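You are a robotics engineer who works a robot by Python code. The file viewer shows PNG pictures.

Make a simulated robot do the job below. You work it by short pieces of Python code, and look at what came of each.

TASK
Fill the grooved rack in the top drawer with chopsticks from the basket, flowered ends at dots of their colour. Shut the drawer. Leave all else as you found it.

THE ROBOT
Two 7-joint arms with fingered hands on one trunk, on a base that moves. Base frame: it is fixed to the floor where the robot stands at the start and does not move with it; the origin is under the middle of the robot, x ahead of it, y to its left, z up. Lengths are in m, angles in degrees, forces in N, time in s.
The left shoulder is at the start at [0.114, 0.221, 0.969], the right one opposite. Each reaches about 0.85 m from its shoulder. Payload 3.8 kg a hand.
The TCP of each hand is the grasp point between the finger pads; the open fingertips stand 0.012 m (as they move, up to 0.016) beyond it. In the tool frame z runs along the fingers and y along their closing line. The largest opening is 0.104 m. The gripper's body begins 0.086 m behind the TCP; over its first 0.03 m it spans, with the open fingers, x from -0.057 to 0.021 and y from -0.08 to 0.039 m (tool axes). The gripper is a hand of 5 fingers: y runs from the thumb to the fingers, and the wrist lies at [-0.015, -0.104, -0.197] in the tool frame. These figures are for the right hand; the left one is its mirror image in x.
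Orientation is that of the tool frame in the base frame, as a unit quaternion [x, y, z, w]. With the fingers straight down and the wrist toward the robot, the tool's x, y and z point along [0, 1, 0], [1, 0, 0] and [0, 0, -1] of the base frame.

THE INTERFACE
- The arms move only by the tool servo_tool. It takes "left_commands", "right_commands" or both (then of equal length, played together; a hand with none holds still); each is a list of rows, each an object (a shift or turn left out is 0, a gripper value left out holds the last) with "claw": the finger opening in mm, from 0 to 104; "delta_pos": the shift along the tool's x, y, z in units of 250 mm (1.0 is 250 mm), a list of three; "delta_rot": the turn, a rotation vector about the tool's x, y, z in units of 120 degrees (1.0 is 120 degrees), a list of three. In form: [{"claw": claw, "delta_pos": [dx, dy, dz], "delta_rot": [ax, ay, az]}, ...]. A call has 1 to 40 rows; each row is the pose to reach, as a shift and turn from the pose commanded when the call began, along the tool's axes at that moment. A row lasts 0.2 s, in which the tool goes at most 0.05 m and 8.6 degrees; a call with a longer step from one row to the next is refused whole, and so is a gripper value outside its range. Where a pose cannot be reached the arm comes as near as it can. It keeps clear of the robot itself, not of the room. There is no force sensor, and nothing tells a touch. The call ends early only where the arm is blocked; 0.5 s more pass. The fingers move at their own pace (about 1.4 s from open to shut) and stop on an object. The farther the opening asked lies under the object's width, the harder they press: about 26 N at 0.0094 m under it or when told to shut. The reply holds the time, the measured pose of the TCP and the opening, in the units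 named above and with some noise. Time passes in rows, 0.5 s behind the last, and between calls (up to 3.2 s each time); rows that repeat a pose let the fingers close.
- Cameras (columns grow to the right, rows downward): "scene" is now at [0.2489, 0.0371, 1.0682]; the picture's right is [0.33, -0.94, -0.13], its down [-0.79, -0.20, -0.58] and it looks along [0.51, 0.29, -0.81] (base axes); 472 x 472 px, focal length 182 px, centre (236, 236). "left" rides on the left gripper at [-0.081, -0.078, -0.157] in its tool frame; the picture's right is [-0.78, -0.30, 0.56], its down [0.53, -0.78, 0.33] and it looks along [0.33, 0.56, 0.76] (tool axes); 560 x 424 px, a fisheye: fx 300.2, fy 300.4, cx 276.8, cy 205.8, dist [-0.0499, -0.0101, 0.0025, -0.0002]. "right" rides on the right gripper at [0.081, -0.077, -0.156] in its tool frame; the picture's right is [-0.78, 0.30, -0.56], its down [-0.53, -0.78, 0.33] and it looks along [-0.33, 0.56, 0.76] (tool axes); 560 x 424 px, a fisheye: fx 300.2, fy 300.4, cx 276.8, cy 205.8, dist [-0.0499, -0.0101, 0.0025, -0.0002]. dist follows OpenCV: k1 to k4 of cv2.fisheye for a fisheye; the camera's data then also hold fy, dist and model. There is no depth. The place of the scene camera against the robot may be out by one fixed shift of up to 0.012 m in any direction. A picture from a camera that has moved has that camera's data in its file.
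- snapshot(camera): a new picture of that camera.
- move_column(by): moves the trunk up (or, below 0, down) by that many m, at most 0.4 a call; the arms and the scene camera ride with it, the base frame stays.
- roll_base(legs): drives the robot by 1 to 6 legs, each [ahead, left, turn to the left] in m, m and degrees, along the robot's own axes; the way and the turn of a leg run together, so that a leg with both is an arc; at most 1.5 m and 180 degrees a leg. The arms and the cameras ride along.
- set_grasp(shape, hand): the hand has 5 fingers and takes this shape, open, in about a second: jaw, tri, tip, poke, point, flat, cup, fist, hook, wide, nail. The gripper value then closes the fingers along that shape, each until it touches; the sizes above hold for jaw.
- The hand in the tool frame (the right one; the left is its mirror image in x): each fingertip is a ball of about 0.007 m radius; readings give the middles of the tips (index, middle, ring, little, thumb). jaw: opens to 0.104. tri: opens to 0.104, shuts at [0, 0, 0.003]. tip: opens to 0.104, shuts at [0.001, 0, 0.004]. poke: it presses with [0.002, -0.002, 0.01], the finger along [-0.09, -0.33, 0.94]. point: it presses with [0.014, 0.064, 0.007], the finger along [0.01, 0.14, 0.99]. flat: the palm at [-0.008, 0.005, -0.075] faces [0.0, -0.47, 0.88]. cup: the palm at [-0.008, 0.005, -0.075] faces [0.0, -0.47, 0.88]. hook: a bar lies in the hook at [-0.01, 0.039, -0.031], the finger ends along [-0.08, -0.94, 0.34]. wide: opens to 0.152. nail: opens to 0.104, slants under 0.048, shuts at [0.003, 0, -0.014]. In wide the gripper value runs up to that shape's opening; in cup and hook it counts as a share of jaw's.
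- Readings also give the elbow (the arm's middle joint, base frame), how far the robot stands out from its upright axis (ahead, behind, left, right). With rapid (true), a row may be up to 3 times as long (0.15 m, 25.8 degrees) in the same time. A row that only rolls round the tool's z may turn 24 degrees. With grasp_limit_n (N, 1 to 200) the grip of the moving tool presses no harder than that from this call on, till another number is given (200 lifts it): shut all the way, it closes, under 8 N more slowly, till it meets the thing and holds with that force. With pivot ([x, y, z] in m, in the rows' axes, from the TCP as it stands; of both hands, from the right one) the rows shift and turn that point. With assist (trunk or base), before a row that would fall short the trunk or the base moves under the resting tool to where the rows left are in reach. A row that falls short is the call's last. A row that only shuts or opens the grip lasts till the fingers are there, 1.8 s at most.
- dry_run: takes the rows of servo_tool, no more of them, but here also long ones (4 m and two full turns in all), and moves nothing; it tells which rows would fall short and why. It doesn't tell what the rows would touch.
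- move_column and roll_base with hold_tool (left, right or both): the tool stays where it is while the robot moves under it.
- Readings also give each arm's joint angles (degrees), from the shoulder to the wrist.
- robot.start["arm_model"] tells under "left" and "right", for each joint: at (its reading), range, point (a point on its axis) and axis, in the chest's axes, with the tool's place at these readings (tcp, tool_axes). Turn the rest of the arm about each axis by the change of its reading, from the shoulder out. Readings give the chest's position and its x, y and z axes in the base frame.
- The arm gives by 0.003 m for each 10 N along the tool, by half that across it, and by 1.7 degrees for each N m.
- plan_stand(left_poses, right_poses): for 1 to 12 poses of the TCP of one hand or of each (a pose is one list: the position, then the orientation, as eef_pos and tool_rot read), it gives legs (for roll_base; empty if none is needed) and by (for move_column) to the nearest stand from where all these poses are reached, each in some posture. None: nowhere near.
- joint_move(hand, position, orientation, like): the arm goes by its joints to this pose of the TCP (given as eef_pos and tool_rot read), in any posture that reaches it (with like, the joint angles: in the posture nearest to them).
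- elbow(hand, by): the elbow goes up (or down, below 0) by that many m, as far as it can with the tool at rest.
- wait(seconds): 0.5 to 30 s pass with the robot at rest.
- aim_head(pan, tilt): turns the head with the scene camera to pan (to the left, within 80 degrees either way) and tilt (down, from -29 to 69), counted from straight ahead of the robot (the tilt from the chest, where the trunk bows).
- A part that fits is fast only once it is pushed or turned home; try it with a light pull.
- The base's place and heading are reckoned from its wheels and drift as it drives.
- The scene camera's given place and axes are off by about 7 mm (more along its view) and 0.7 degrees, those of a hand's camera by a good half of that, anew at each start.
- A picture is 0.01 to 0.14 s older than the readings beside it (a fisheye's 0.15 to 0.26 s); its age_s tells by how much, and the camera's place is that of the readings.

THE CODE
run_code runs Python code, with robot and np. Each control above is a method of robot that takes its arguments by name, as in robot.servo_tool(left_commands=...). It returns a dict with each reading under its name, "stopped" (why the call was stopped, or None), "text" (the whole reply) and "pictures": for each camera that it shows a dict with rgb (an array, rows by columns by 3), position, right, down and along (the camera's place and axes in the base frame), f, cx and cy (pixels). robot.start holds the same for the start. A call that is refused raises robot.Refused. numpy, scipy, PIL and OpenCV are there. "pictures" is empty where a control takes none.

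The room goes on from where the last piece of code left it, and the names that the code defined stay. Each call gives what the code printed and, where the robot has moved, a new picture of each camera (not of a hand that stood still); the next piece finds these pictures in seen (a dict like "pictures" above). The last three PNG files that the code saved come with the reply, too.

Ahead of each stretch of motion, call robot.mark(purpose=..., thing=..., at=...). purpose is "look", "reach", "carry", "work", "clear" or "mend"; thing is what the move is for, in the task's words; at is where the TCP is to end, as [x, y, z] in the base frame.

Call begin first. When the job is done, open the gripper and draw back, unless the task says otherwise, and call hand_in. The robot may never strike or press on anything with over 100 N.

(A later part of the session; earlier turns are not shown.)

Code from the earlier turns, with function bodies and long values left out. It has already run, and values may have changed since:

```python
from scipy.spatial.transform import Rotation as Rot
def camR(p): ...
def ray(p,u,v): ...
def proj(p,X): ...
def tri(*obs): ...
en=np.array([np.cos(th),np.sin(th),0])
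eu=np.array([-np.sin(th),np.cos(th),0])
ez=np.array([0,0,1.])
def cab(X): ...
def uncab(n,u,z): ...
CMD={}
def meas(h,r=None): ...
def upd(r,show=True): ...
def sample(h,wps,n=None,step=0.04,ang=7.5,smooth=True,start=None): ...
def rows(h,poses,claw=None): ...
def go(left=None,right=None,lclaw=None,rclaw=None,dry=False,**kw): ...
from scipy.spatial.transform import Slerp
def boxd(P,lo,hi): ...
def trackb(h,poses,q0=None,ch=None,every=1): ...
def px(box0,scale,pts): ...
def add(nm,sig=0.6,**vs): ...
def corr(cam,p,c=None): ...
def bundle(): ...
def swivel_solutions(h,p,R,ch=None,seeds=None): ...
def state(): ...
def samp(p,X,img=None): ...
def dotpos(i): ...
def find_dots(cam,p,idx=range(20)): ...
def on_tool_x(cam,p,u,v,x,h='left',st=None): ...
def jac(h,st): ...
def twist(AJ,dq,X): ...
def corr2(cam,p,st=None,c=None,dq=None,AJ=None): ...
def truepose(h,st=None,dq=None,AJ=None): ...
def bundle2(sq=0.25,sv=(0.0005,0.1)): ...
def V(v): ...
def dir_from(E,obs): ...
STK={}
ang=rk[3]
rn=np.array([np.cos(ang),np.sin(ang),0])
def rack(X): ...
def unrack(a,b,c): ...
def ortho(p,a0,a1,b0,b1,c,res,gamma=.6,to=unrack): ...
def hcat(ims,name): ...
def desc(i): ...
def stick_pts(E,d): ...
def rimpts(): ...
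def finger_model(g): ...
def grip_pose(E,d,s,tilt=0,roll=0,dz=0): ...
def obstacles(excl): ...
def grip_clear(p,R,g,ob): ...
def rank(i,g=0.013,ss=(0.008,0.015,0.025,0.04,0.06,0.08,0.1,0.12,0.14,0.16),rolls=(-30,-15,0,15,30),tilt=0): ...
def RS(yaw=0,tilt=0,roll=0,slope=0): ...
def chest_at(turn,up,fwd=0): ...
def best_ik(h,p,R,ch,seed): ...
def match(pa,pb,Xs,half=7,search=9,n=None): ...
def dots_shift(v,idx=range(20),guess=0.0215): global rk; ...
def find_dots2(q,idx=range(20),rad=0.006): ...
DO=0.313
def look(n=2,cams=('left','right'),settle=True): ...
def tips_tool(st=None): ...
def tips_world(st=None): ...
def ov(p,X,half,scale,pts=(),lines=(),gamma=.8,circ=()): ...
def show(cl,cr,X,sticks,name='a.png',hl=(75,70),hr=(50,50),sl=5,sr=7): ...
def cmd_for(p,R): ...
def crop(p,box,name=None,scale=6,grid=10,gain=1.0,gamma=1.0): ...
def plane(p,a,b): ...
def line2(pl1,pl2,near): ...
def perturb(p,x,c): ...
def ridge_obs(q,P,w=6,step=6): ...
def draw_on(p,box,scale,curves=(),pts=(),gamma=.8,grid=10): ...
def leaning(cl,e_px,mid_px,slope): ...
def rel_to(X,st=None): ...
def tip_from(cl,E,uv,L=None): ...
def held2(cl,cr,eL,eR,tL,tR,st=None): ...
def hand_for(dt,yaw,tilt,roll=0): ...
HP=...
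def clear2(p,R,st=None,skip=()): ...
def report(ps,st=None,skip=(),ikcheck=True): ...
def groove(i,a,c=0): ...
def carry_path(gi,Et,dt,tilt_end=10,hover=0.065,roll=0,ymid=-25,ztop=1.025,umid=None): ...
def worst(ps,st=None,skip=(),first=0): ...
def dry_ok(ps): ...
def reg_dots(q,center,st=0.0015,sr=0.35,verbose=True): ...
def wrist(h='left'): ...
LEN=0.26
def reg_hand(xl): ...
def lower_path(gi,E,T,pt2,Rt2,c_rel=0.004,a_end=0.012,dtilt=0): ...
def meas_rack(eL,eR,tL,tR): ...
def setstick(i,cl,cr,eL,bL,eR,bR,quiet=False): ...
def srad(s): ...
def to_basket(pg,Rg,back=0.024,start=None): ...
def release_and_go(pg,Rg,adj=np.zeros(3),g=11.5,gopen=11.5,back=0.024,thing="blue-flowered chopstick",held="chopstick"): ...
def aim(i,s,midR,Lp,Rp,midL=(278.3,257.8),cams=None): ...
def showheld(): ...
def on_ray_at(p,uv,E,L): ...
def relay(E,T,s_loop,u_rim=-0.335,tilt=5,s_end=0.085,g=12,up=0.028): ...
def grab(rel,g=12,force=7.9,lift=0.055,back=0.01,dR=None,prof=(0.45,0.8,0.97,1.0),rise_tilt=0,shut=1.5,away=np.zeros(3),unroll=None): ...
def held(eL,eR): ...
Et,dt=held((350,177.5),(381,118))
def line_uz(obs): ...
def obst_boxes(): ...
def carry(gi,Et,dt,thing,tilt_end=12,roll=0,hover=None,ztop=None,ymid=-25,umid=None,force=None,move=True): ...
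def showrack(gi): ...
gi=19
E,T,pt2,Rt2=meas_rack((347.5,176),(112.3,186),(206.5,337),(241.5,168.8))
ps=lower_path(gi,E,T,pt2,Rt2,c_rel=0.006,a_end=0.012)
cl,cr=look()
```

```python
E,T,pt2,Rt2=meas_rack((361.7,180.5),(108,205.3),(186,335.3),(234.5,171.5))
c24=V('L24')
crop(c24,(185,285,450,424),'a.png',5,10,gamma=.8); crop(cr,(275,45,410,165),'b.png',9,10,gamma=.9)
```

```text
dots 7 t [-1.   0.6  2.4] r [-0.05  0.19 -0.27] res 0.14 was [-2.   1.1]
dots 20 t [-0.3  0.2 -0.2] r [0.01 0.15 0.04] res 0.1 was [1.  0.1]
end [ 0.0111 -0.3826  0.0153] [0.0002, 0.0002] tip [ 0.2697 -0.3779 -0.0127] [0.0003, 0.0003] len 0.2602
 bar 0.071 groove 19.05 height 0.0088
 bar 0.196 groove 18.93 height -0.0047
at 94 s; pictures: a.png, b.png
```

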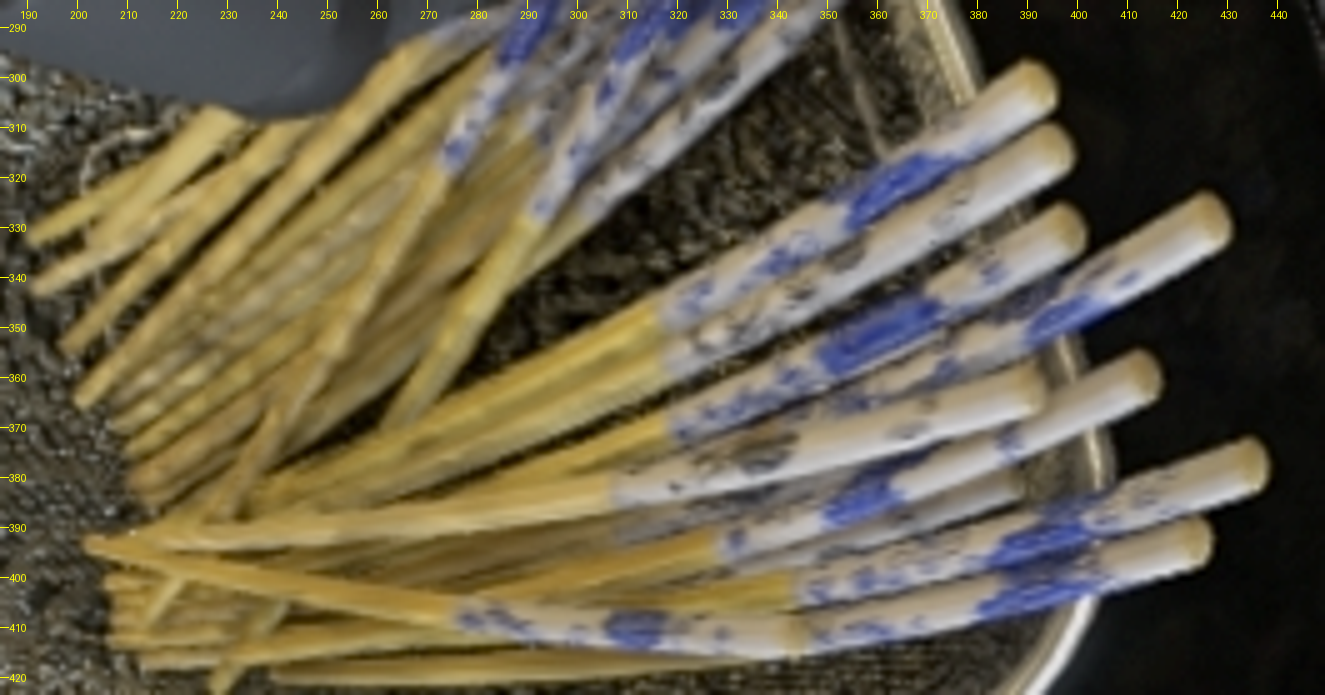

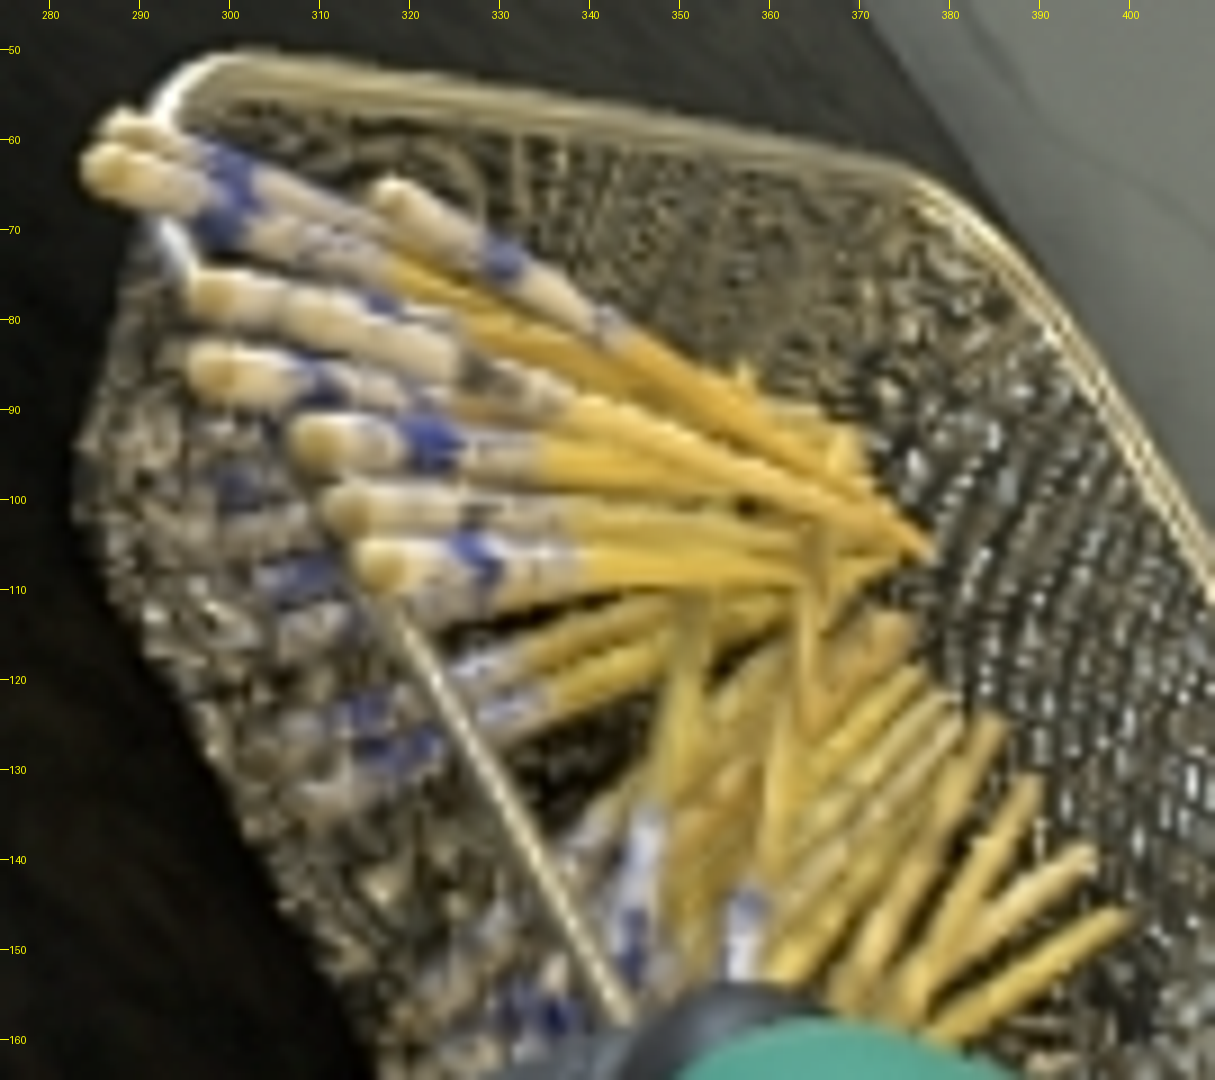

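```python
del STK[10]
for i,a in {6:((393,300),(316,348.5),(316.7,107.7),(339.5,107.3)),5:((396.5,313),(317,357.5),(313,101),(337.5,102)),4:((398.5,328.7),(318,370.5),(309.5,93.5),(334.5,95.3)),8:((391,361.5),(306.5,382),(307.5,79.7),(337,89)),2:((414,358.5),(328,393.5),(298,77),(326,81.5)),
            1:((435.5,376),(343,403),(286.3,63.7),(318,74.5)),7:((343,411.5),(275.5,406.5),(318,66.5),(344,82))}.items():
    setstick(i,c24,cr,*a)
ob=obstacles([6])
for s in(0.05,0.065):
  for tilt in(10,20):
    for ro in(-45,-55,-65):
        pg,Rg=grip_pose(*STK[6],s,tilt,ro); c=grip_clear(pg,Rg,0.011,ob); q,e,a=best_ik('left',pg,Rg,None,[70,25,-70,60,65,-95,-40])
        print(s,tilt,ro,'clear %.1f (%d)'%(c[0]*1000,c[1]),np.round(q),round(e,4),round(a,1))
```

```text
6 [ 0.0093 -0.2849  0.9513] yaw 8.4 slope 14.4 band 0.0882 0.0002 0.0013
5 [ 0.01   -0.2751  0.951 ] yaw 7.5 slope 13.4 band 0.0875 0.0002 0.0012
4 [ 0.0123 -0.2639  0.9505] yaw 7.9 slope 13.1 band 0.0877 0.0002 0.0013
8 [ 0.0243 -0.2424  0.9505] yaw -0.6 slope 11.1 band 0.0858 0.0 0.0003
2 [ 0.0077 -0.239   0.9512] yaw 6.8 slope 11.8 band 0.0861 0.0004 0.0012
1 [-0.0043 -0.2212  0.9548] yaw 2.3 slope 13.2 band 0.0857 0.0005 0.0014
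7 [ 0.075  -0.2113  0.9451] yaw -7.6 slope 12.6 band 0.0844 0.0005 0.0003
0.05 10 -45 clear -2.7 (5) [ 82.  26. -92.  65.  78. -83. -38.] 0.0 0.0
0.05 10 -55 clear -1.2 (5) [ 83.  18. -97.  56.  77. -89. -42.] 0.0 0.0
0.05 10 -65 clear 0.4 (5) [ 82.   9. -99.  44.  74. -94. -48.] 0.0 0.0
0.05 20 -45 clear -2.7 (5) [ 80.  32. -91.  77.  69. -80. -37.] 0.0 0.0
0.05 20 -55 clear -1.2 (5) [ 83.  24. -96.  69.  70. -85. -40.] 0.0 0.0
0.05 20 -65 clear -7.5 (-1) [  83.   17. -101.   61.   70.  -90.  -45.] 0.0 0.0
0.065 10 -45 clear -2.8 (5) [ 81.  25. -90.  60.  77. -83. -42.] 0.0 0.0
0.065 10 -55 clear -1.3 (5) [ 82.  16. -94.  49.  75. -88. -46.] 0.0 0.0
0.065 10 -65 clear 0.2 (5) [ 80.   6. -94.  35.  69. -94. -53.] 0.0 0.0
0.065 20 -45 clear -2.8 (5) [ 79.  30. -89.  73.  68. -79. -40.] 0.0 0.0
0.065 20 -55 clear -1.3 (5) [ 82.  23. -95.  65.  69. -85. -44.] 0.0 0.0
0.065 20 -65 clear 0.2 (5) [ 82.  15. -98.  56.  68. -90. -48.] 0.0 0.0
at 94 s; pictures: none, as the robot has not moved
```

```python
cur=dict(i=6,s=0.072,tilt=12,roll=-58)
pg,Rg=grip_pose(*STK[6],cur['s'],cur['tilt'],cur['roll']); print(grip_clear(pg,Rg,0.013,obstacles([6])))
if release_and_go(pg,Rg,adj=0.0013*rn-0.002*ez,g=13,gopen=11,back=0.02,held="blue-flowered chopstick"):
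    cl,cr=look(); show(cl,cr,STK[6][0]+STK[6][1]*cur['s'],[STK[6],STK[5]],hl=(90,80),sl=4.5)
    ortho(reg_dots(cr,wrist('right'))[0],-0.015,0.29,-0.40,-0.28,-0.003,0.0004).rotate(-90,expand=True).save('b.png')
```

```text
(np.float64(-0.00016711549194996364), np.int64(5))
[('h-rhand', -0.016), ('h-wallR', 0.045), ('h-counter', 0.055), ('h-side', 0.086)]
t 95.4 stopped None
  left [0.4415, 0.101, 0.6993] [0.976, 0.139, 0.123, 0.114] gap 0.009 q [-11.1, 16.6, -3.9, 87.4, 71.5, -49.9, -96.0] elb [0.0786, 0.2883, 0.9853]
  right [0.4399, -0.0582, 0.9727] [0.342, 0.94, 0.0, 0.002] gap 0.1038 q [78.0, 42.9, -92.0, 118.9, -119.9, 50.5, -155.1] elb [0.2389, -0.4409, 1.2045]
  err left [0.8213 1.0281 1.6941] 0.28
t 99.0 stopped None
  left [0.6384, 0.1013, 0.9486] [0.886, -0.015, 0.012, -0.463] gap 0.0138 q [69.0, 8.4, -61.2, 44.9, 41.4, -100.3, -55.0] elb [0.3753, 0.1836, 1.1591]
  right [0.4403, -0.0588, 0.9725] [0.342, 0.94, 0.001, 0.003] gap 0.1038 q [78.0, 42.9, -92.0, 118.9, -119.9, 50.4, -155.1] elb [0.2389, -0.4409, 1.2045]
  err left [3.0031 0.7577 1.0823] 0.23
[[-0.0012  0.0143  0.0047]
 [ 0.0011 -0.0142  0.0024]]
views 27
dots 20 t [-0.5  0.7 -0.2] r [0.02 0.16 0.04] res 0.03 was [1.  0.3]
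at 99 s; pictures: scene, left, a.png, b.png
```

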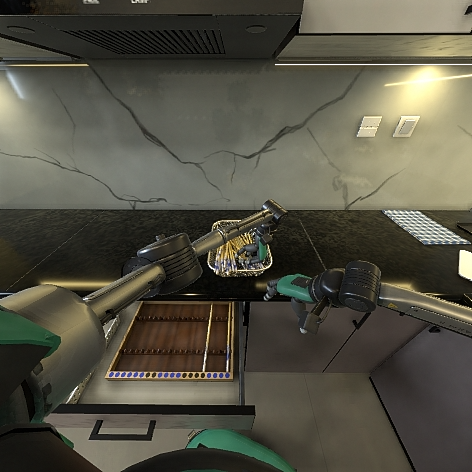

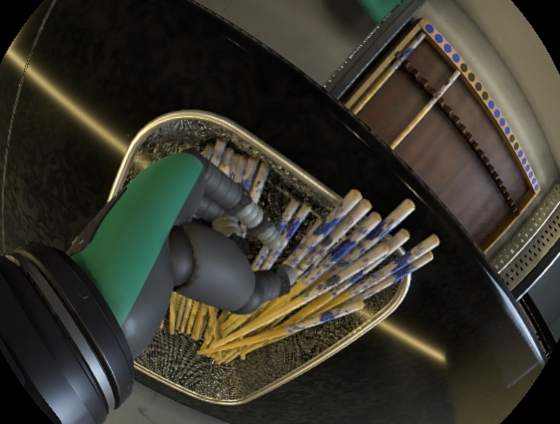

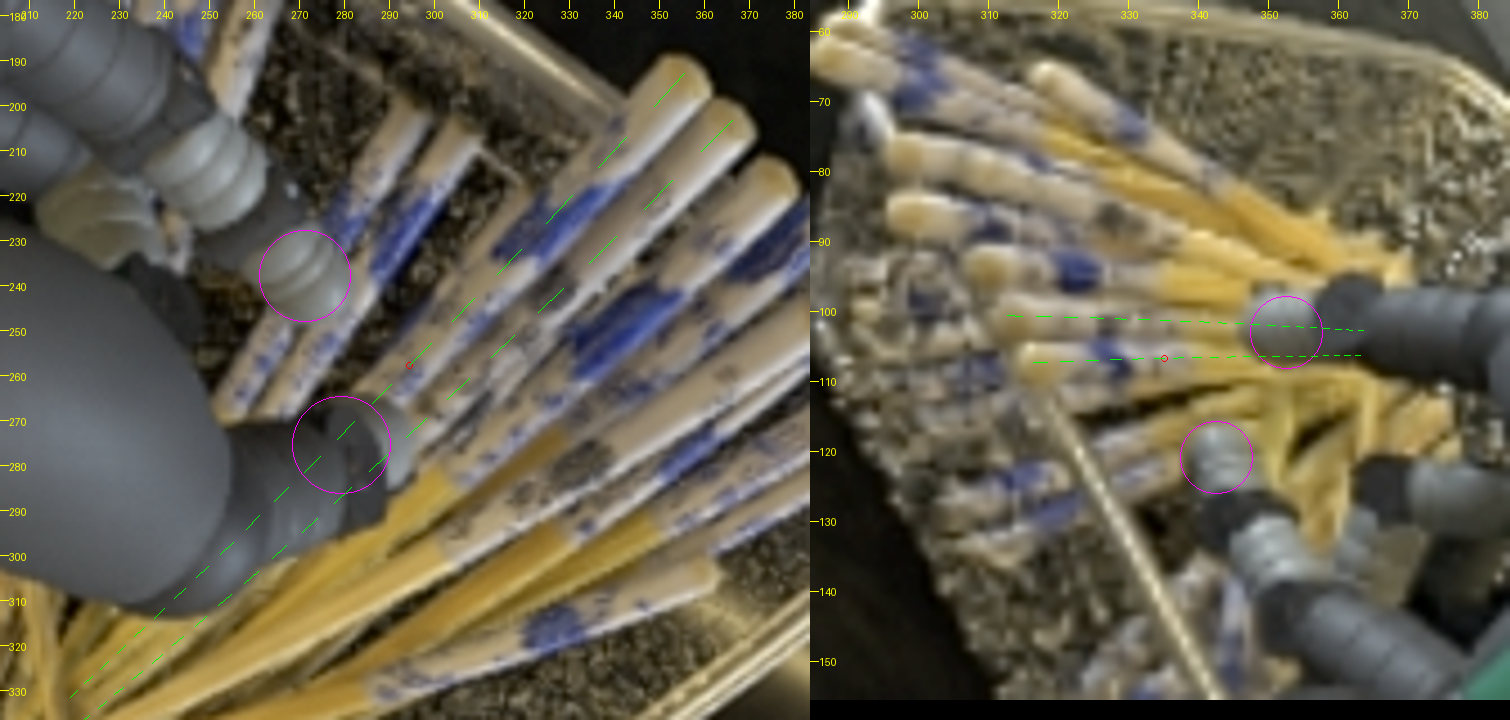

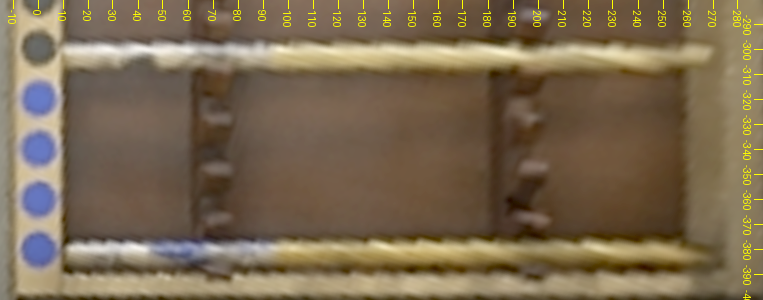

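```python
def grab(rel,g=12,force=7.9,lift=0.055,back=0.01,prof=(0.45,0.8,0.97,1.0),shut=1.5,away=np.zeros(3),axis=None,unroll=0,dR=None):
    p0,R0=CMD['left']; R1=R0 if dR is None else dR*R0
    p1=p0+R0.apply(rel); lat=R0.apply([rel[0],rel[1],0]); ax=p1-p0-lat
    ps=[(p0+lat*min(1,f*2)+ax*f,R1) for f in prof]; cl_=[g]*len(ps)
    ps.append(ps[-1]); cl_.append(shut)
    hs=[h for h in(0.005,0.013,0.025,0.04,0.055,0.07,0.09,0.11) if h<lift-0.003]+[lift]
    for k,h in enumerate(hs):
        f=h/lift; ur=np.sign(unroll)*min(abs(unroll),7.5*k)
        ps.append((p1+ez*h-en*back*f*f+away*f,R1 if axis is None else Rot.from_rotvec(-axis*np.radians(ur))*R1)); cl_.append(shut)
    r=go(left=ps,lclaw=cl_,grasp_limit_n=force); print(tips_tool()); return p1,R1
X=STK[6][0]+STK[6][1]*cur['s']; rel=rel_to(X); print(rel)
robot.mark(purpose="reach",thing="blue-flowered chopstick",at=list(X))
pG,RG=grab(rel-[0,0,0.0003],g=13,force=7.9,lift=0.065,back=0.01,away=-0.008*eu,axis=STK[6][1],unroll=38)
cl,cr=look(); showheld()
```

```text
[-0.0029  0.0029  0.0218]
t 102.9 stopped None
  left [0.6273, 0.1064, 0.9998] [0.974, 0.112, 0.075, -0.18] gap 0.0049 q [54.5, 32.2, -40.2, 84.0, 56.8, -89.8, -40.8] elb [0.3347, 0.3129, 1.1253]
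  right [0.4405, -0.0587, 0.9724] [0.342, 0.94, 0.0, 0.002] gap 0.1038 q [78.1, 42.9, -91.9, 119.0, -119.8, 50.5, -155.1] elb [0.2385, -0.4415, 1.2081]
  err left [ 2.2287 -0.2909  2.0213] 0.21
[[-0.0021  0.0058  0.0044]
 [ 0.0006 -0.0118  0.0021]]
views 28
at 103 s; pictures: scene, left, a.png
```

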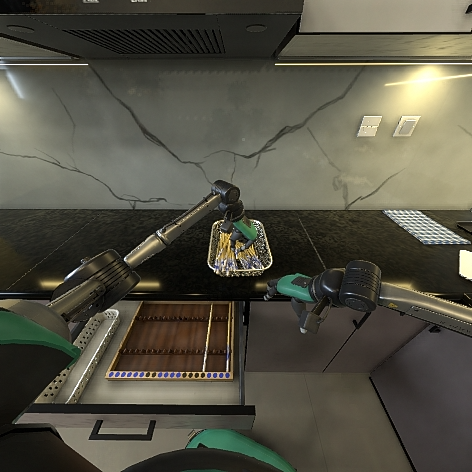

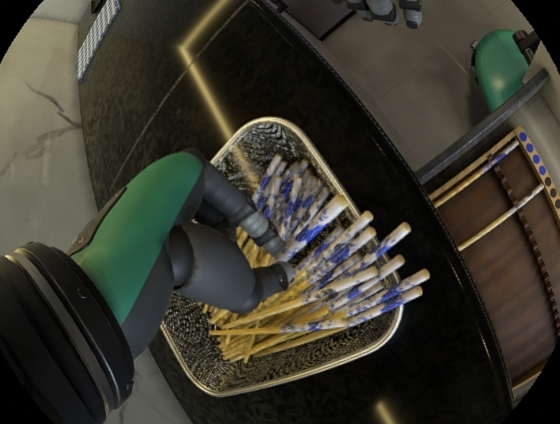

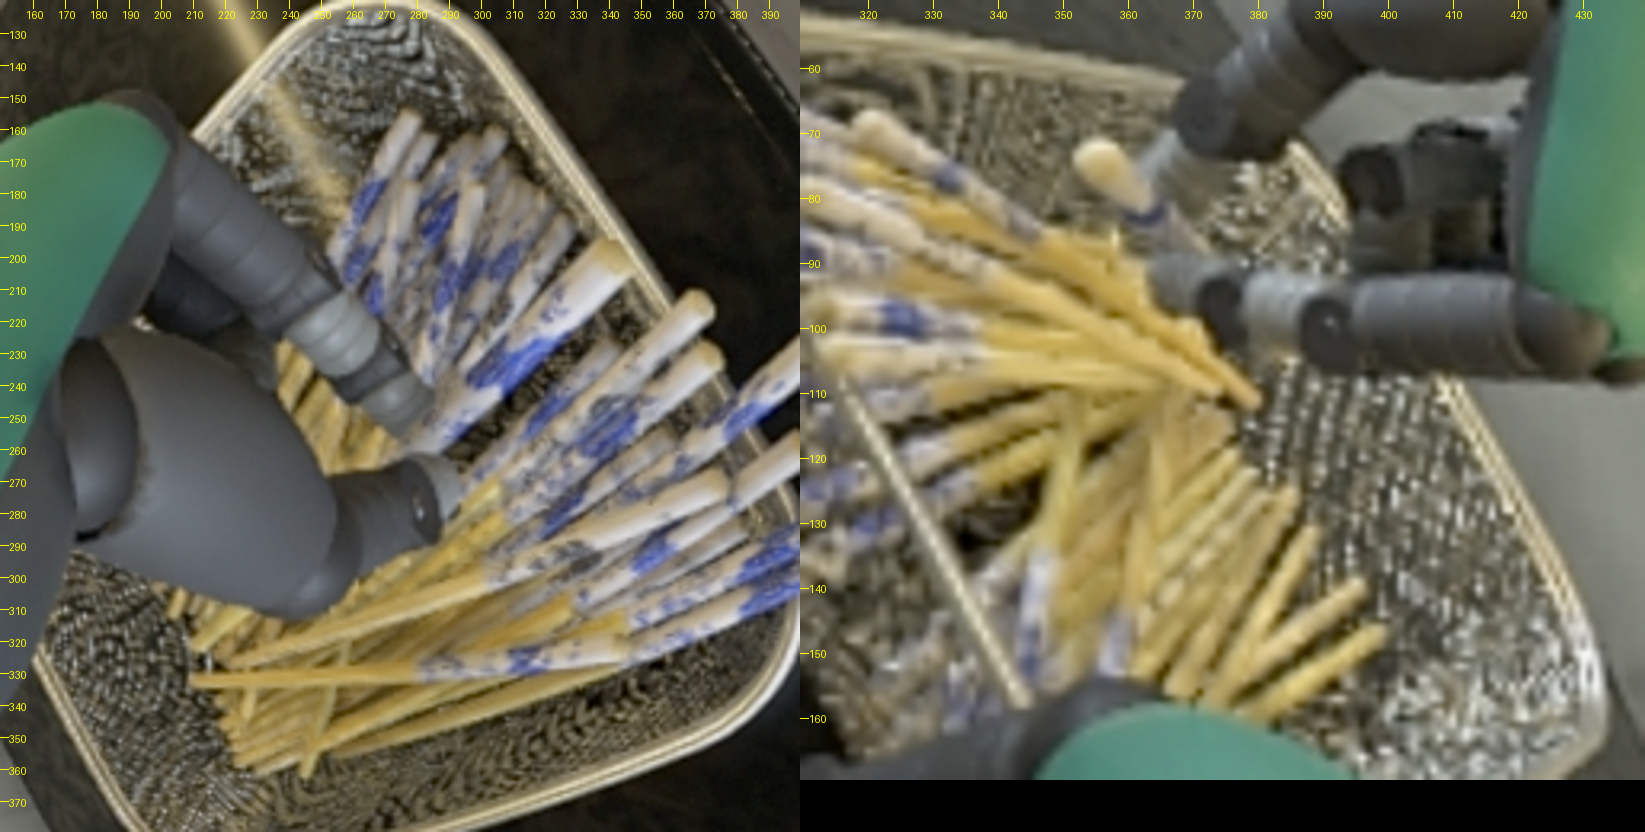

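```python
def held(eL,eR,tL=None):
    pt,Rt=truepose('left'); E,e=tri((cl,*eL),(cr,*eR)); Et=Rt.inv().apply(E-pt); pin=np.array([0,np.clip(tips_tool().mean(0)[1],-0.003,0.001),0.0043])
    d=pin-Et; s=np.linalg.norm(d); d/=s
    if tL is not None: d=Rt.inv().apply(on_ray_at(cl,tL,E,LEN)-E)/LEN
    print('end in tool',Et,e,'s',round(s,4),'yaw',round(np.degrees(np.arctan2(d[1],d[0])),1),'pitch',round(np.degrees(np.arcsin(d[2])),1),'tip',cab(E+Rt.apply(d)*LEN),'tip px',proj(cl,E+Rt.apply(d)*LEN))
    return Et,d
RHP=None
def rhand_pts():
    p,R=meas('right'); P=np.array([[0.006,0.059,0.003,.008],[-0.011,0.059,0.004,.008],[-0.028,0.06,0,.008],[-0.043,0.057,-0.019,.008],[0.008,0.062,-0.03,.01],[-0.03,0.06,-0.035,.01],[0.012,0.03,-0.075,.014],[-0.042,0.025,-0.075,.014],[0,-0.06,0.002,.009],[0,-0.05,-0.05,.014],[-0.015,-0.02,-0.1,.04],[-0.015,-0.06,-0.14,.04],[-0.015,-0.104,-0.197,.055],[0.085,-0.085,-0.166,.035]])
    return np.c_[p+R.apply(P[:,:3]),P[:,3]]
def clear2(p,R,st=None,skip=()):
    W=p+R.apply(HP[:,:3]); P=cab(W); o={}
    Ws=None if st is None else p+R.apply(st[0]+st[1]*np.linspace(0,LEN,40)[:,None])
    for k,b in obst_boxes().items():
        if k in skip or k=='rhand': continue
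        o['h-'+k]=float((boxd(P,*b)-HP[:,3]).min())
        if st is not None: o['s-'+k]=float(boxd(cab(Ws),*b).min()-0.003)
    H=rhand_pts(); o['h-rhand']=float((np.linalg.norm(W[:,None]-H[None,:,:3],axis=2)-HP[:,3:4]-H[None,:,3]).min())
    if st is not None: o['s-rhand']=float((np.linalg.norm(Ws[:,None]-H[None,:,:3],axis=2)-H[None,:,3]).min()-0.003)
    return o
def carry_path(gi,Et,dt,tilt_end=10,hover=0.065,roll=0,ymid=-25,ztop=1.025,umid=None):
    s=-Et[0]/dt[0]; pin=Et+dt*s; over=LEN-s
    Rf=hand_for(dt,np.degrees(ang)-12,tilt_end,roll); pf=groove(gi,0.0125+s*np.cos(np.arcsin(dt[2])-np.radians(tilt_end)),hover)-Rf.apply(pin); cf=cab(pf); c0=cab(CMD['left'][0])
    um=umid if umid is not None else np.clip(cf[1],-0.19,0.0)
    Rm=hand_for(dt,ymid,2,roll*0.5); dm=Rm.apply(dt); nmid=-0.022-0.024-over*(dm@en); drop=-over*dm[2]
    R1=Slerp([0,1],Rot.concatenate([CMD['left'][1],hand_for(dt,-6,9,0)]))(0.5)
    w=[(uncab(c0[0]-0.045,c0[1]+(um-c0[1])*0.2,max(ztop-0.006,c0[2])),R1),
       (uncab(nmid+0.05,c0[1]+(um-c0[1])*0.8,max(ztop-0.008,0.0)),hand_for(dt,ymid*0.8,6,0)),
       (uncab(nmid,um,0.875+drop),Rm),(uncab(nmid,um+(cf[1]-um)*0.25,0.815+drop),hand_for(dt,ymid*0.7,3,roll*0.7)),
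       (uncab(min(nmid+0.02,cf[0]-0.01),um+(cf[1]-um)*0.75,max(cf[2]+0.035,0.765+drop*0.6)),hand_for(dt,ymid*0.15,(3+tilt_end)/2,roll)),(pf,Rf)]
    return [cmd_for(*x) for x in w]
def carry(gi,Et,dt,thing,tilt_end=12,roll=0,hover=None,ztop=None,ymid=-25,umid=None,force=None,move=True):
    s=-Et[0]/dt[0]; pit=np.arcsin(dt[2]); over=LEN-s
    hover=hover or max(0.035,over*np.sin(pit-np.radians(tilt_end))+0.018); ztop=ztop or max(1.0,0.985+over*np.sin(pit-np.radians(6)))
    w=carry_path(gi,Et,dt,tilt_end,hover,roll,ymid,ztop,umid); ps=sample('left',w,step=0.038,ang=6.5)
    pl,Rl=ps[-2]; pf,Rf=ps[-1]; ps=ps[:-1]+[(pl+(pf-pl)*0.62,Rf),(pl+(pf-pl)*0.92,Rf),(pf,Rf)]
    wo=worst(ps,(Et,dt),first=2); print('hover %.3f ztop %.3f'%(hover,ztop),wo)
    if wo[0][1]<0.002: print('TOO CLOSE, not moved'); return False
    if not dry_ok(ps) or not move: return False
    robot.mark(purpose="carry",thing=thing,at=list(groove(gi,0.012+s,0.005)))
    go(left=ps,**({'grasp_limit_n':force} if force else {})); print(tips_tool()); return True
Et,dt=held((343,198),(355.3,74.3))
gi=18
if carry(gi,Et,dt,"blue-flowered chopstick",roll=0):
    cl,cr=look(); showrack(gi)
```

```text
end in tool [-0.0626 -0.0105 -0.031 ] [0.0001, 0.0001] s 0.0723 yaw 6.8 pitch 29.2 tip [ 0.2454 -0.271   0.937 ] tip px [208.3219 321.4095]
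hover 0.074 ztop 1.059 [('s-ends', -0.0), ('s-counter', 0.016), ('s-basket', 0.027), ('h-wallR', 0.035)]
TOO CLOSE, not moved
at 103 s; pictures: none, as the robot has not moved
```

```python
import inspect
def carry_path(gi,Et,dt,tilt_end=10,hover=0.065,roll=0,ymid=-25,ztop=1.025,umid=None):
    s=-Et[0]/dt[0]; pin=Et+dt*s; over=LEN-s
    Rf=hand_for(dt,np.degrees(ang)-12,tilt_end,roll); pf=groove(gi,0.0125+s*np.cos(np.arcsin(dt[2])-np.radians(tilt_end)),hover)-Rf.apply(pin); cf=cab(pf); c0=cab(CMD['left'][0])
    um=umid if umid is not None else np.clip(cf[1],-0.19,0.0)
    Rm=hand_for(dt,ymid,3,roll*0.5); dm=Rm.apply(dt); nmid=-0.022-0.024-over*(dm@en); drop=-over*dm[2]
    R1=Slerp([0,1],Rot.concatenate([CMD['left'][1],hand_for(dt,-6,9,0)]))(0.5)
    w=[(uncab(c0[0]-0.045,c0[1]+(um-c0[1])*0.2,max(ztop-0.006,c0[2])),R1),
       (uncab(nmid+0.025,c0[1]+(um-c0[1])*0.85,max(ztop-0.012,0.0)),hand_for(dt,ymid*0.85,6,0)),
       (uncab(nmid,um,0.875+drop),Rm),(uncab(nmid,um+(cf[1]-um)*0.25,0.815+drop),hand_for(dt,ymid*0.7,4,roll*0.7)),
       (uncab(min(nmid+0.02,cf[0]-0.01),um+(cf[1]-um)*0.75,max(cf[2]+0.035,0.765+drop*0.6)),hand_for(dt,ymid*0.15,(4+tilt_end)/2,roll)),(pf,Rf)]
    return [cmd_for(*x) for x in w]
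if carry(gi,Et,dt,"blue-flowered chopstick",roll=0):
    cl,cr=look(); showrack(gi)
```

```text
hover 0.074 ztop 1.059 [('s-ends', 0.008), ('s-counter', 0.016), ('s-basket', 0.026), ('h-wallR', 0.035)]
t 107.1 stopped None
  left [0.4292, 0.1156, 0.7706] [0.983, 0.152, 0.102, -0.014] gap 0.0039 q [-11.9, 35.5, -16.0, 110.3, 48.3, -50.4, -52.0] elb [0.0924, 0.37, 1.0224]
  right [0.4402, -0.0584, 0.9725] [0.342, 0.94, 0.0, 0.002] gap 0.1038 q [78.1, 42.9, -91.9, 119.0, -119.8, 50.5, -155.1] elb [0.2385, -0.4415, 1.2081]
  err left [0.8914 0.5469 2.7564] 0.27
[[-0.0009  0.0075  0.0033]
 [-0.0005 -0.0114  0.0019]]
views 29
at 107 s; pictures: scene, left, a.png
```

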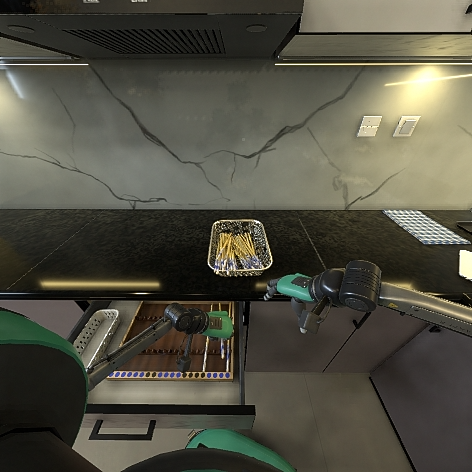

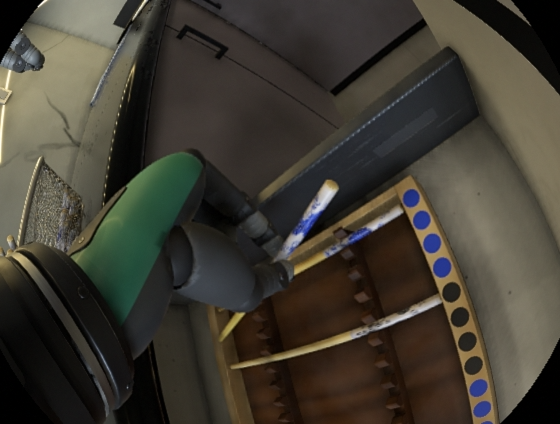

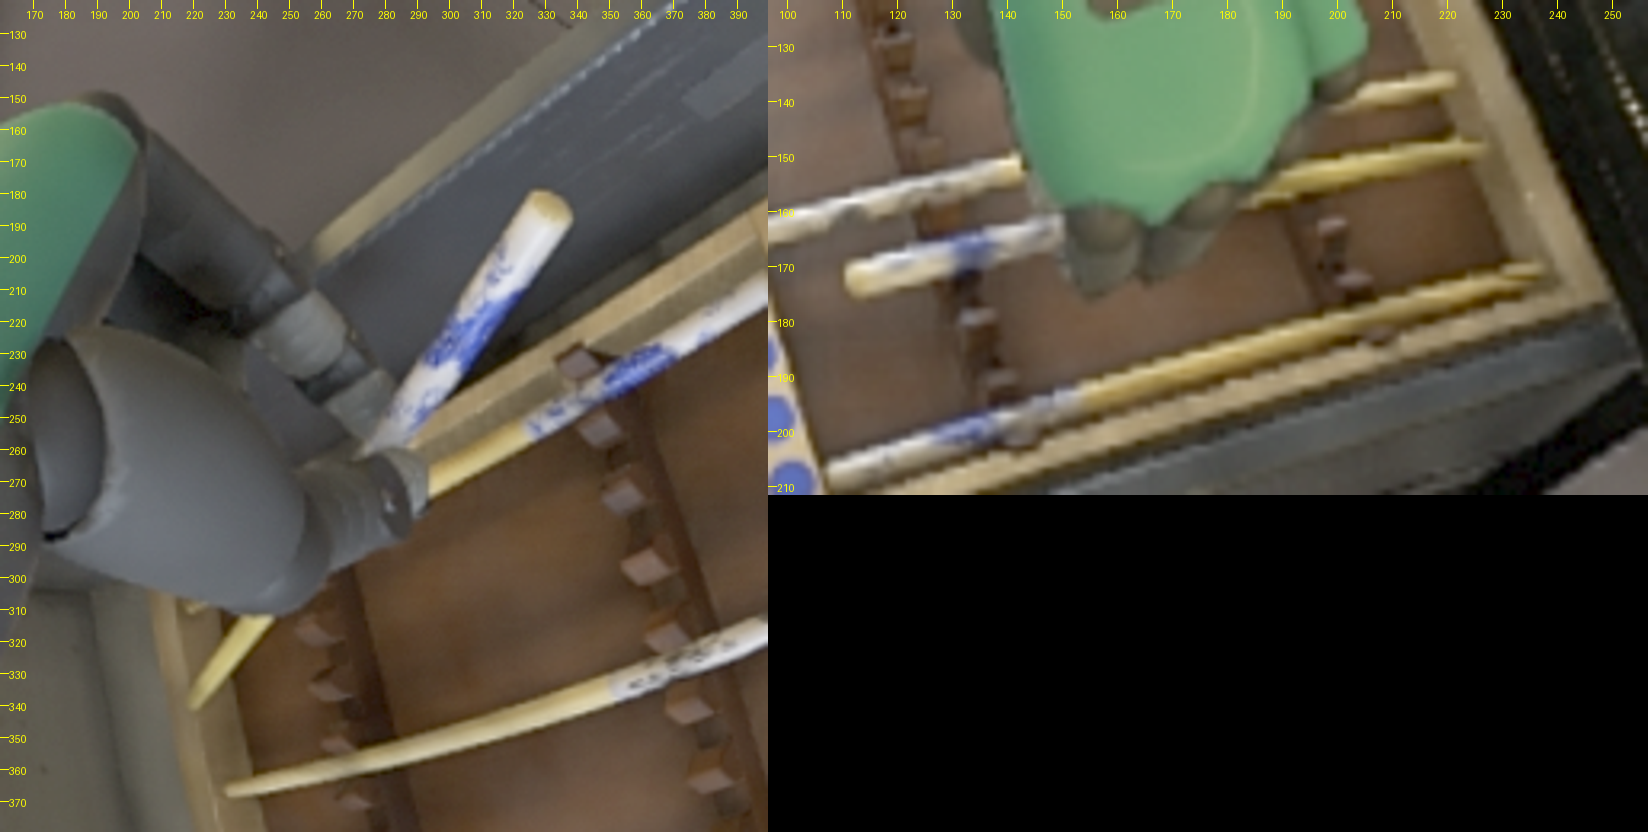

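```python
def place(gi,eL,eR,tL,tR,thing,c_rel=0.006,a_end=0.013,dtilt=0):
    global cl,cr
    E,T,pt2,Rt2=meas_rack(eL,eR,tL,tR)
    ps=lower_path(gi,E,T,pt2,Rt2,c_rel=c_rel,a_end=a_end,dtilt=dtilt); wo=worst(ps); print(wo[:2])
    if wo[0][1]<-0.001: print('TOO CLOSE, not moved'); return
    robot.mark(purpose="carry",thing=thing,at=list(ps[-1][0]))
    go(left=ps); cl,cr=look()
    c=proj(cr,groove(gi,0.14,0.0)); x,y=int(c[0]),int(c[1])
    hcat([crop(cl,(165,150,385,365),None,3,10,gamma=.6),crop(cr,(x-75,y-35,x+75,y+35),None,5,10,gamma=.6)],'a.png')
def showbasket(v,boxL=(190,170,440,380),boxR=(275,45,410,165)):
    hcat([crop(V(v),boxL,None,3.8,10,gamma=.8),crop(cr,boxR,None,6.6,10,gamma=.9)],'b.png')
place(gi,(332,183.5),(111,172.3),(219.3,340.7),(226.7,148.3),"blue-flowered chopstick",c_rel=0.007)
showbasket('L28')
```

```text
dots 10 t [-1.1 -0.   0.7] r [-0.03  0.36 -0.27] res 0.04 was [-3.3  0.8]
dots 18 t [-0.4  0.1 -0. ] r [ 0.01  0.22 -0.04] res 0.08 was [1.  0.1]
end [ 0.0139 -0.369   0.0996] [0.0005, 0.0005] tip [ 0.2596 -0.3359  0.0091] [0.0008, 0.0008] len 0.2640
 bar 0.071 groove 18.04 height 0.0786
 bar 0.196 groove 17.20 height 0.0326
s 0.0714 dyaw -7.7 shift [ 0.0037 -0.0005 -0.0681] slope 20.1
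[('h-wallR', 0.011), ('h-front', 0.03)]
t 109.2 stopped None
  left [0.432, 0.1152, 0.7005] [0.991, 0.087, 0.103, -0.008] gap 0.0038 q [-5.9, 32.8, -22.0, 93.8, 58.1, -45.1, -70.9] elb [0.1137, 0.3526, 1.0114]
  right [0.4402, -0.0584, 0.9725] [0.342, 0.94, -0.001, 0.002] gap 0.1038 q [78.0, 42.9, -92.0, 118.9, -119.9, 50.5, -155.1] elb [0.2373, -0.4415, 1.2056]
  err left [ 0.331  -0.1713  0.8058] 0.2
views 30
at 109 s; pictures: scene, left, a.png, b.png
```

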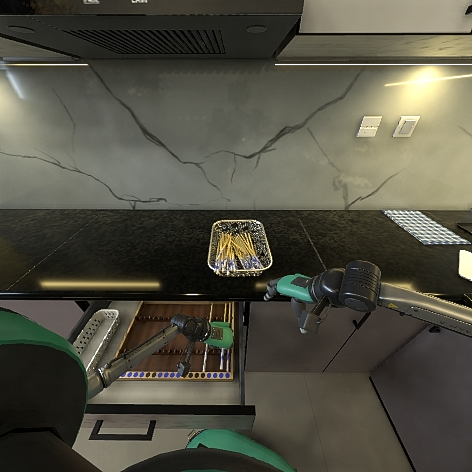

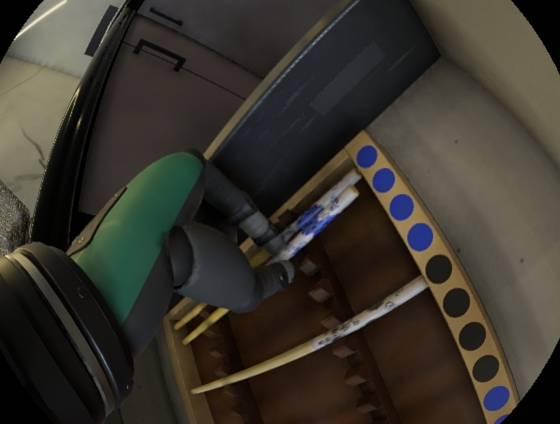

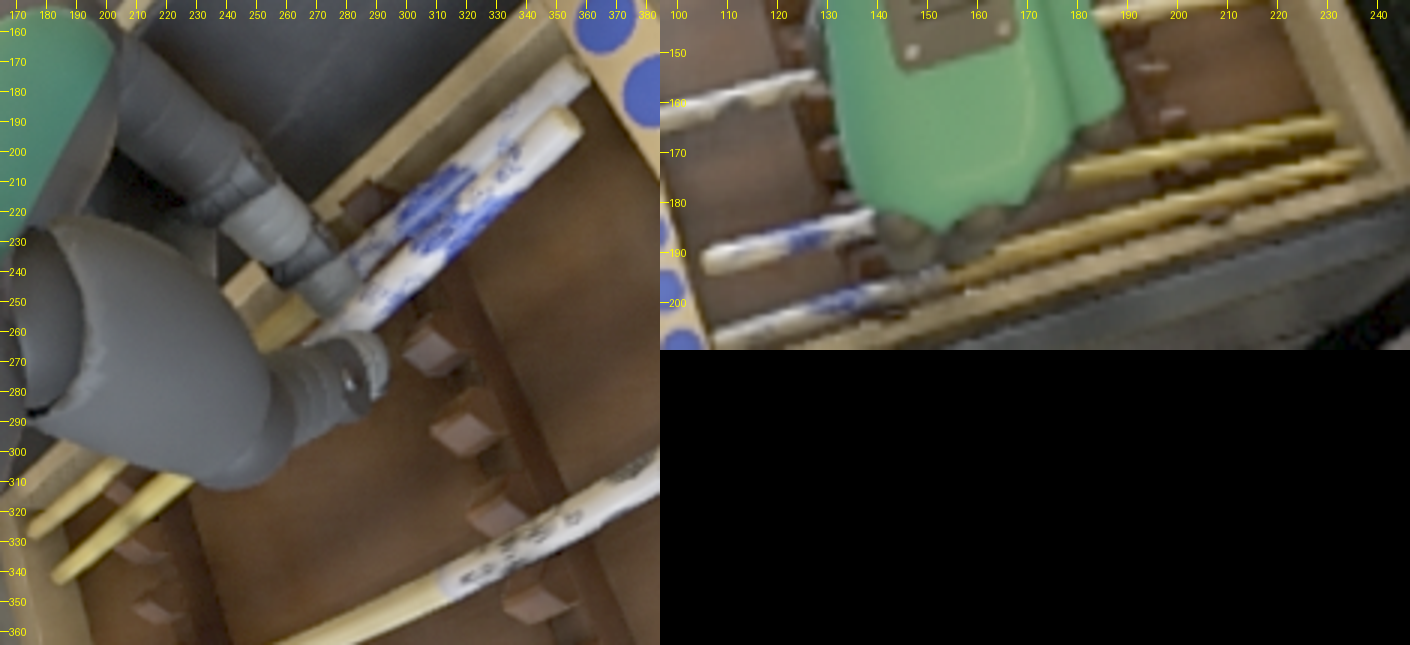

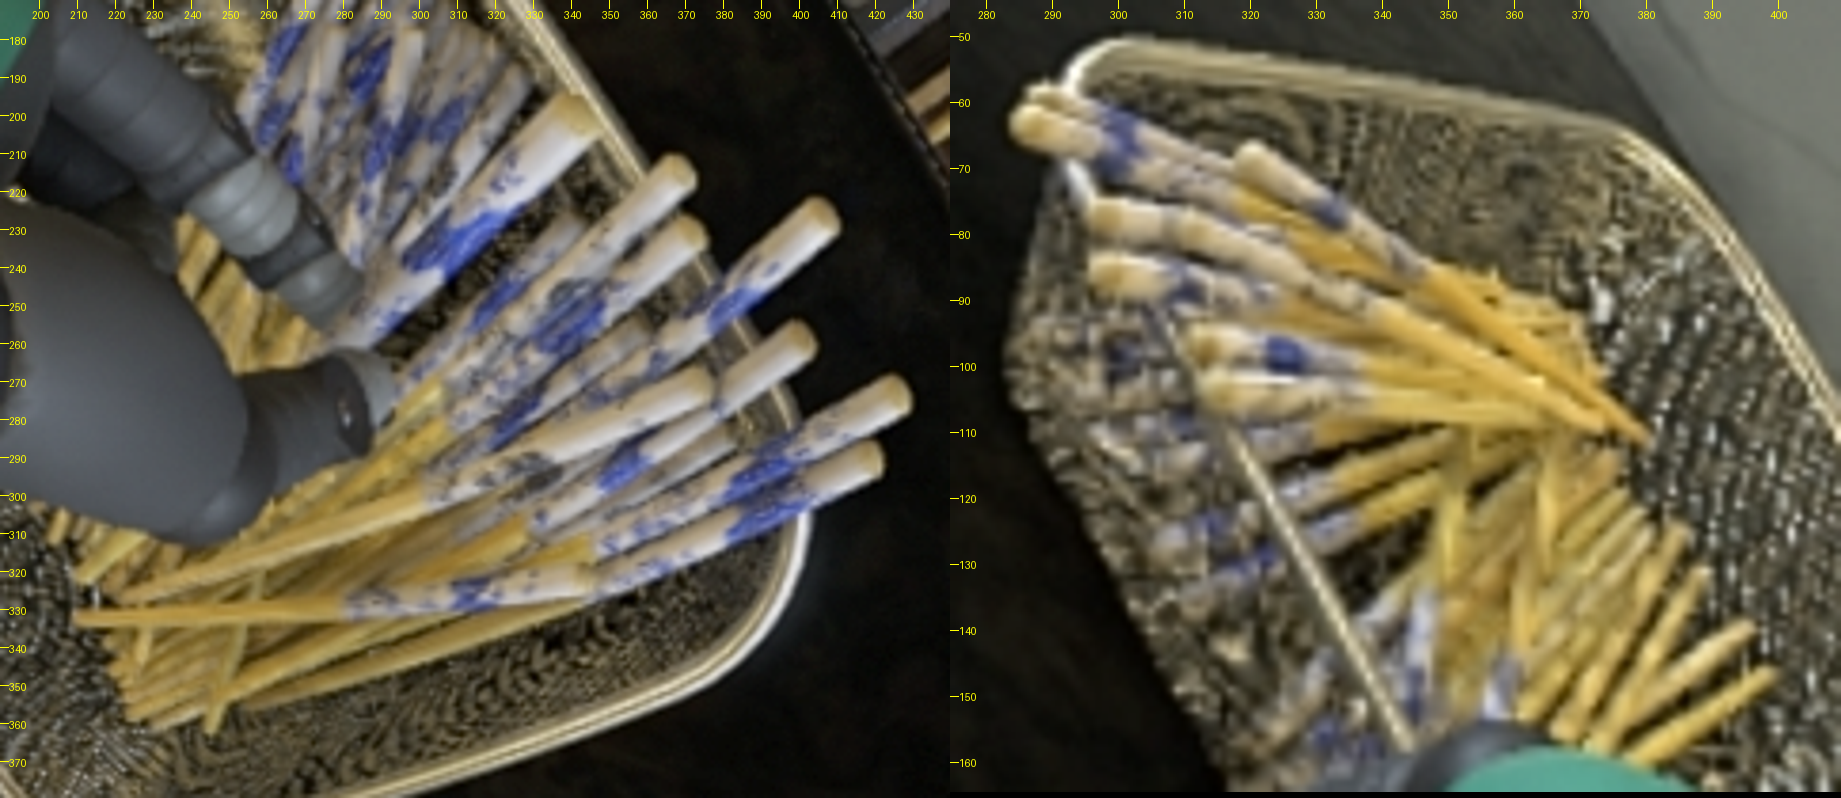

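```python
E,T,pt2,Rt2=meas_rack((355.5,188.7),(105.3,192),(182.5,343),(232,163.5))
del STK[6]; c28=V('L28')
for i,a in {5:((369.5,213),(305,273),(314.5,104),(338.3,105)),4:((372.5,229),(307.5,282.5),(312.7,96.5),(337,98.7)),8:((374.5,269.5),(301,301),(311,80),(340.5,92.5)),2:((401.5,257.5),(328.5,308.5),(298,77),(326.5,82.5)),3:((407.5,225),(314,302),(298.3,86),(325,92)),
            1:((426.5,272),(344.5,313.5),(286.3,63.7),(318.5,75.5)),7:((345,321),(280,329.5),(320,68.5),(346.5,85.5))}.items():
    setstick(i,c28,cr,*a)
rank(5,g=0.012,ss=(0.05,0.065,0.08),rolls=(-70,-60,-50,-40),tilt=12)
rank(8,g=0.012,ss=(0.01,0.025,0.04,0.055,0.07,0.085),rolls=(-30,-15,0,15),tilt=5)
rank(7,g=0.012,ss=(0.008,0.02,0.035,0.05,0.065,0.08),rolls=(-15,0,15,30),tilt=5)
```

```text
dots 9 t [-0.6  0.   1.4] r [-0.11  0.17 -0.23] res 0.06 was [-1.6  1.5]
dots 18 t [-0.4  0.3 -0.1] r [-0.    0.18  0.03] res 0.13 was [ 1. -0.]
end [ 0.0135 -0.3603  0.0132] [0.0002, 0.0002] tip [ 0.2712 -0.3608 -0.0112] [0.0007, 0.0007] len 0.2588
 bar 0.071 groove 17.99 height 0.0077
 bar 0.196 groove 18.01 height -0.0041
5 [ 0.0117 -0.2795  0.9502] yaw 7.5 slope 14.4 band 0.0903 0.0007 0.0
4 [ 0.016  -0.2687  0.9504] yaw 6.5 slope 13.0 band 0.0855 0.0006 0.0001
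8 [ 0.0302 -0.2429  0.9511] yaw -3.4 slope 12.4 band 0.0865 0.0 0.0011
2 [ 0.0074 -0.2402  0.9518] yaw 6.5 slope 12.4 band 0.0875 0.0005 0.001
3 [-0.0089 -0.2578  0.9568] yaw 9.9 slope 19.8 band 0.1316 0.0003 0.0033
1 [-0.0044 -0.2223  0.9552] yaw 1.3 slope 13.3 band 0.0858 0.0005 0.0006
7 [ 0.076  -0.2157  0.9457] yaw -9.3 slope 13.0 band 0.0859 0.0001 0.0
stick 5 rolls (-70, -60, -50, -40)
  s 0.05  -3.8(-1)  -1.5(4)  -3.2(4)  -4.8(4)
  s 0.065  -0.1(4)  -1.8(4)  -3.4(4)  -5.0(4)
  s 0.08  -0.4(4)  -2.1(4)  -3.7(4)  -5.1(4)
stick 8 rolls (-30, -15, 0, 15)
  s 0.01  -8.7(4)  -4.0(4)  -3.2(2)  -4.8(2)
  s 0.025  -8.4(4)  -4.9(4)  -4.9(2)  -7.1(2)
  s 0.04  -9.0(4)  -6.5(4)  -6.2(2)  -9.2(2)
  s 0.055  -9.4(4)  -7.4(4)  -6.4(2)  -9.3(2)
  s 0.07  -7.9(4)  -8.5(4)  -5.4(4)  -7.0(2)
  s 0.085  -7.6(4)  -7.0(4)  -4.4(4)  -6.7(7)
stick 7 rolls (-15, 0, 15, 30)
  s 0.008  -4.4(2)  -1.5(2)  -1.8(0)  -5.3(0)
  s 0.02  -5.2(2)  -1.8(2)  -2.5(0)  -6.1(0)
  s 0.035  -3.5(2)  -0.5(2)  -2.6(0)  -5.8(0)
  s 0.05  -2.5(8)   1.5(0)  -1.9(0)  -4.3(0)
  s 0.065  -3.4(8)   0.3(8)  -1.4(1)  -4.4(1)
  s 0.08  -4.4(8)  -0.9(8)  -2.8(1)  -6.3(1)
at 109 s; pictures: none, as the robot has not moved
```

```python
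STK[3]=(STK[3][0],dir_from(STK[3][0],[(c28,345,276),(cr,325,91.5)])); desc(3)
def release_and_go(pg,Rg,adj=np.zeros(3),g=12,gopen=11,back=0.022,thing="blue-flowered chopstick",held="chopstick"):
    p0,R0=CMD['left']; pre=[(p0+adj,R0)]*2 if np.linalg.norm(adj)>0.0004 else []
    st=(p0+adj,R0); ps=to_basket(pg,Rg,back,st); wo=worst(ps[3:],skip=('basket','ends')); print(wo[:3])
    if wo[0][1]<0.01: print('TOO CLOSE, not moved'); return False
    if not dry_ok(pre+[st]+ps): return False
    robot.mark(purpose="clear",thing=held,at=list(st[0]))
    r=robot.servo_tool(left_commands=rows('left',pre+[st],[None]*len(pre)+[gopen])); upd(r,False); CMD['left']=st
    robot.mark(purpose="reach",thing=thing,at=list(pg))
    r=go(left=ps,lclaw=[gopen]*3+[g]*(len(ps)-3)); print(tips_tool()); return True
def rackview(name='b.png',b0=-0.40,b1=0.02,res=0.0006):
    ortho(reg_dots(cr,wrist('right'),verbose=False)[0],-0.015,0.29,b0,b1,-0.003,res).save(name)
def next_pick(i,s,tilt,roll,g=12,adj=np.zeros(3),back=0.022,others=(),heldname="blue-flowered chopstick",thing="blue-flowered chopstick"):
    global cl,cr,cur
    cur=dict(i=i,s=s,tilt=tilt,roll=roll,g=g); pg,Rg=grip_pose(*STK[i],s,tilt,roll); print('room',grip_clear(pg,Rg,g/1000,obstacles([i])))
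    if release_and_go(pg,Rg,adj=adj,g=g,back=back,held=heldname,thing=thing):
        cl,cr=look(); show(cl,cr,STK[i][0]+STK[i][1]*s,[STK[i]]+[STK[j] for j in others],hl=(85,75),sl=4.2,hr=(45,40)); print('rel',rel_to(STK[i][0]+STK[i][1]*s)); return True
next_pick(7,0.057,8,0); rackview(b1=-0.24)
```

```text
3 [-0.0089 -0.2578  0.9568] yaw 7.4 slope 16.3 tip [ 0.2385 -0.2259  0.8837]
room (np.float64(0.0009326211255579102), np.int64(8))
[('h-wallR', 0.056), ('h-counter', 0.061), ('h-rhand', 0.086)]
t 114.1 stopped None
  left [0.6732, 0.1805, 0.9602] [0.997, 0.021, 0.069, 0.002] gap 0.0109 q [52.0, 31.4, -23.9, 57.8, 74.0, -85.5, -79.6] elb [0.3282, 0.3127, 1.12]
  right [0.4403, -0.0584, 0.9725] [0.341, 0.94, 0.0, 0.003] gap 0.1038 q [78.0, 42.9, -92.0, 118.9, -119.9, 50.5, -155.1] elb [0.2373, -0.4415, 1.2056]
  err left [0.3946 0.8508 1.8245] 0.24
[[-0.0006  0.0119  0.0041]
 [-0.0003 -0.014   0.0029]]
views 31
rel [0.0004 0.0016 0.0246]
at 114 s; pictures: scene, left, a.png, b.png
```

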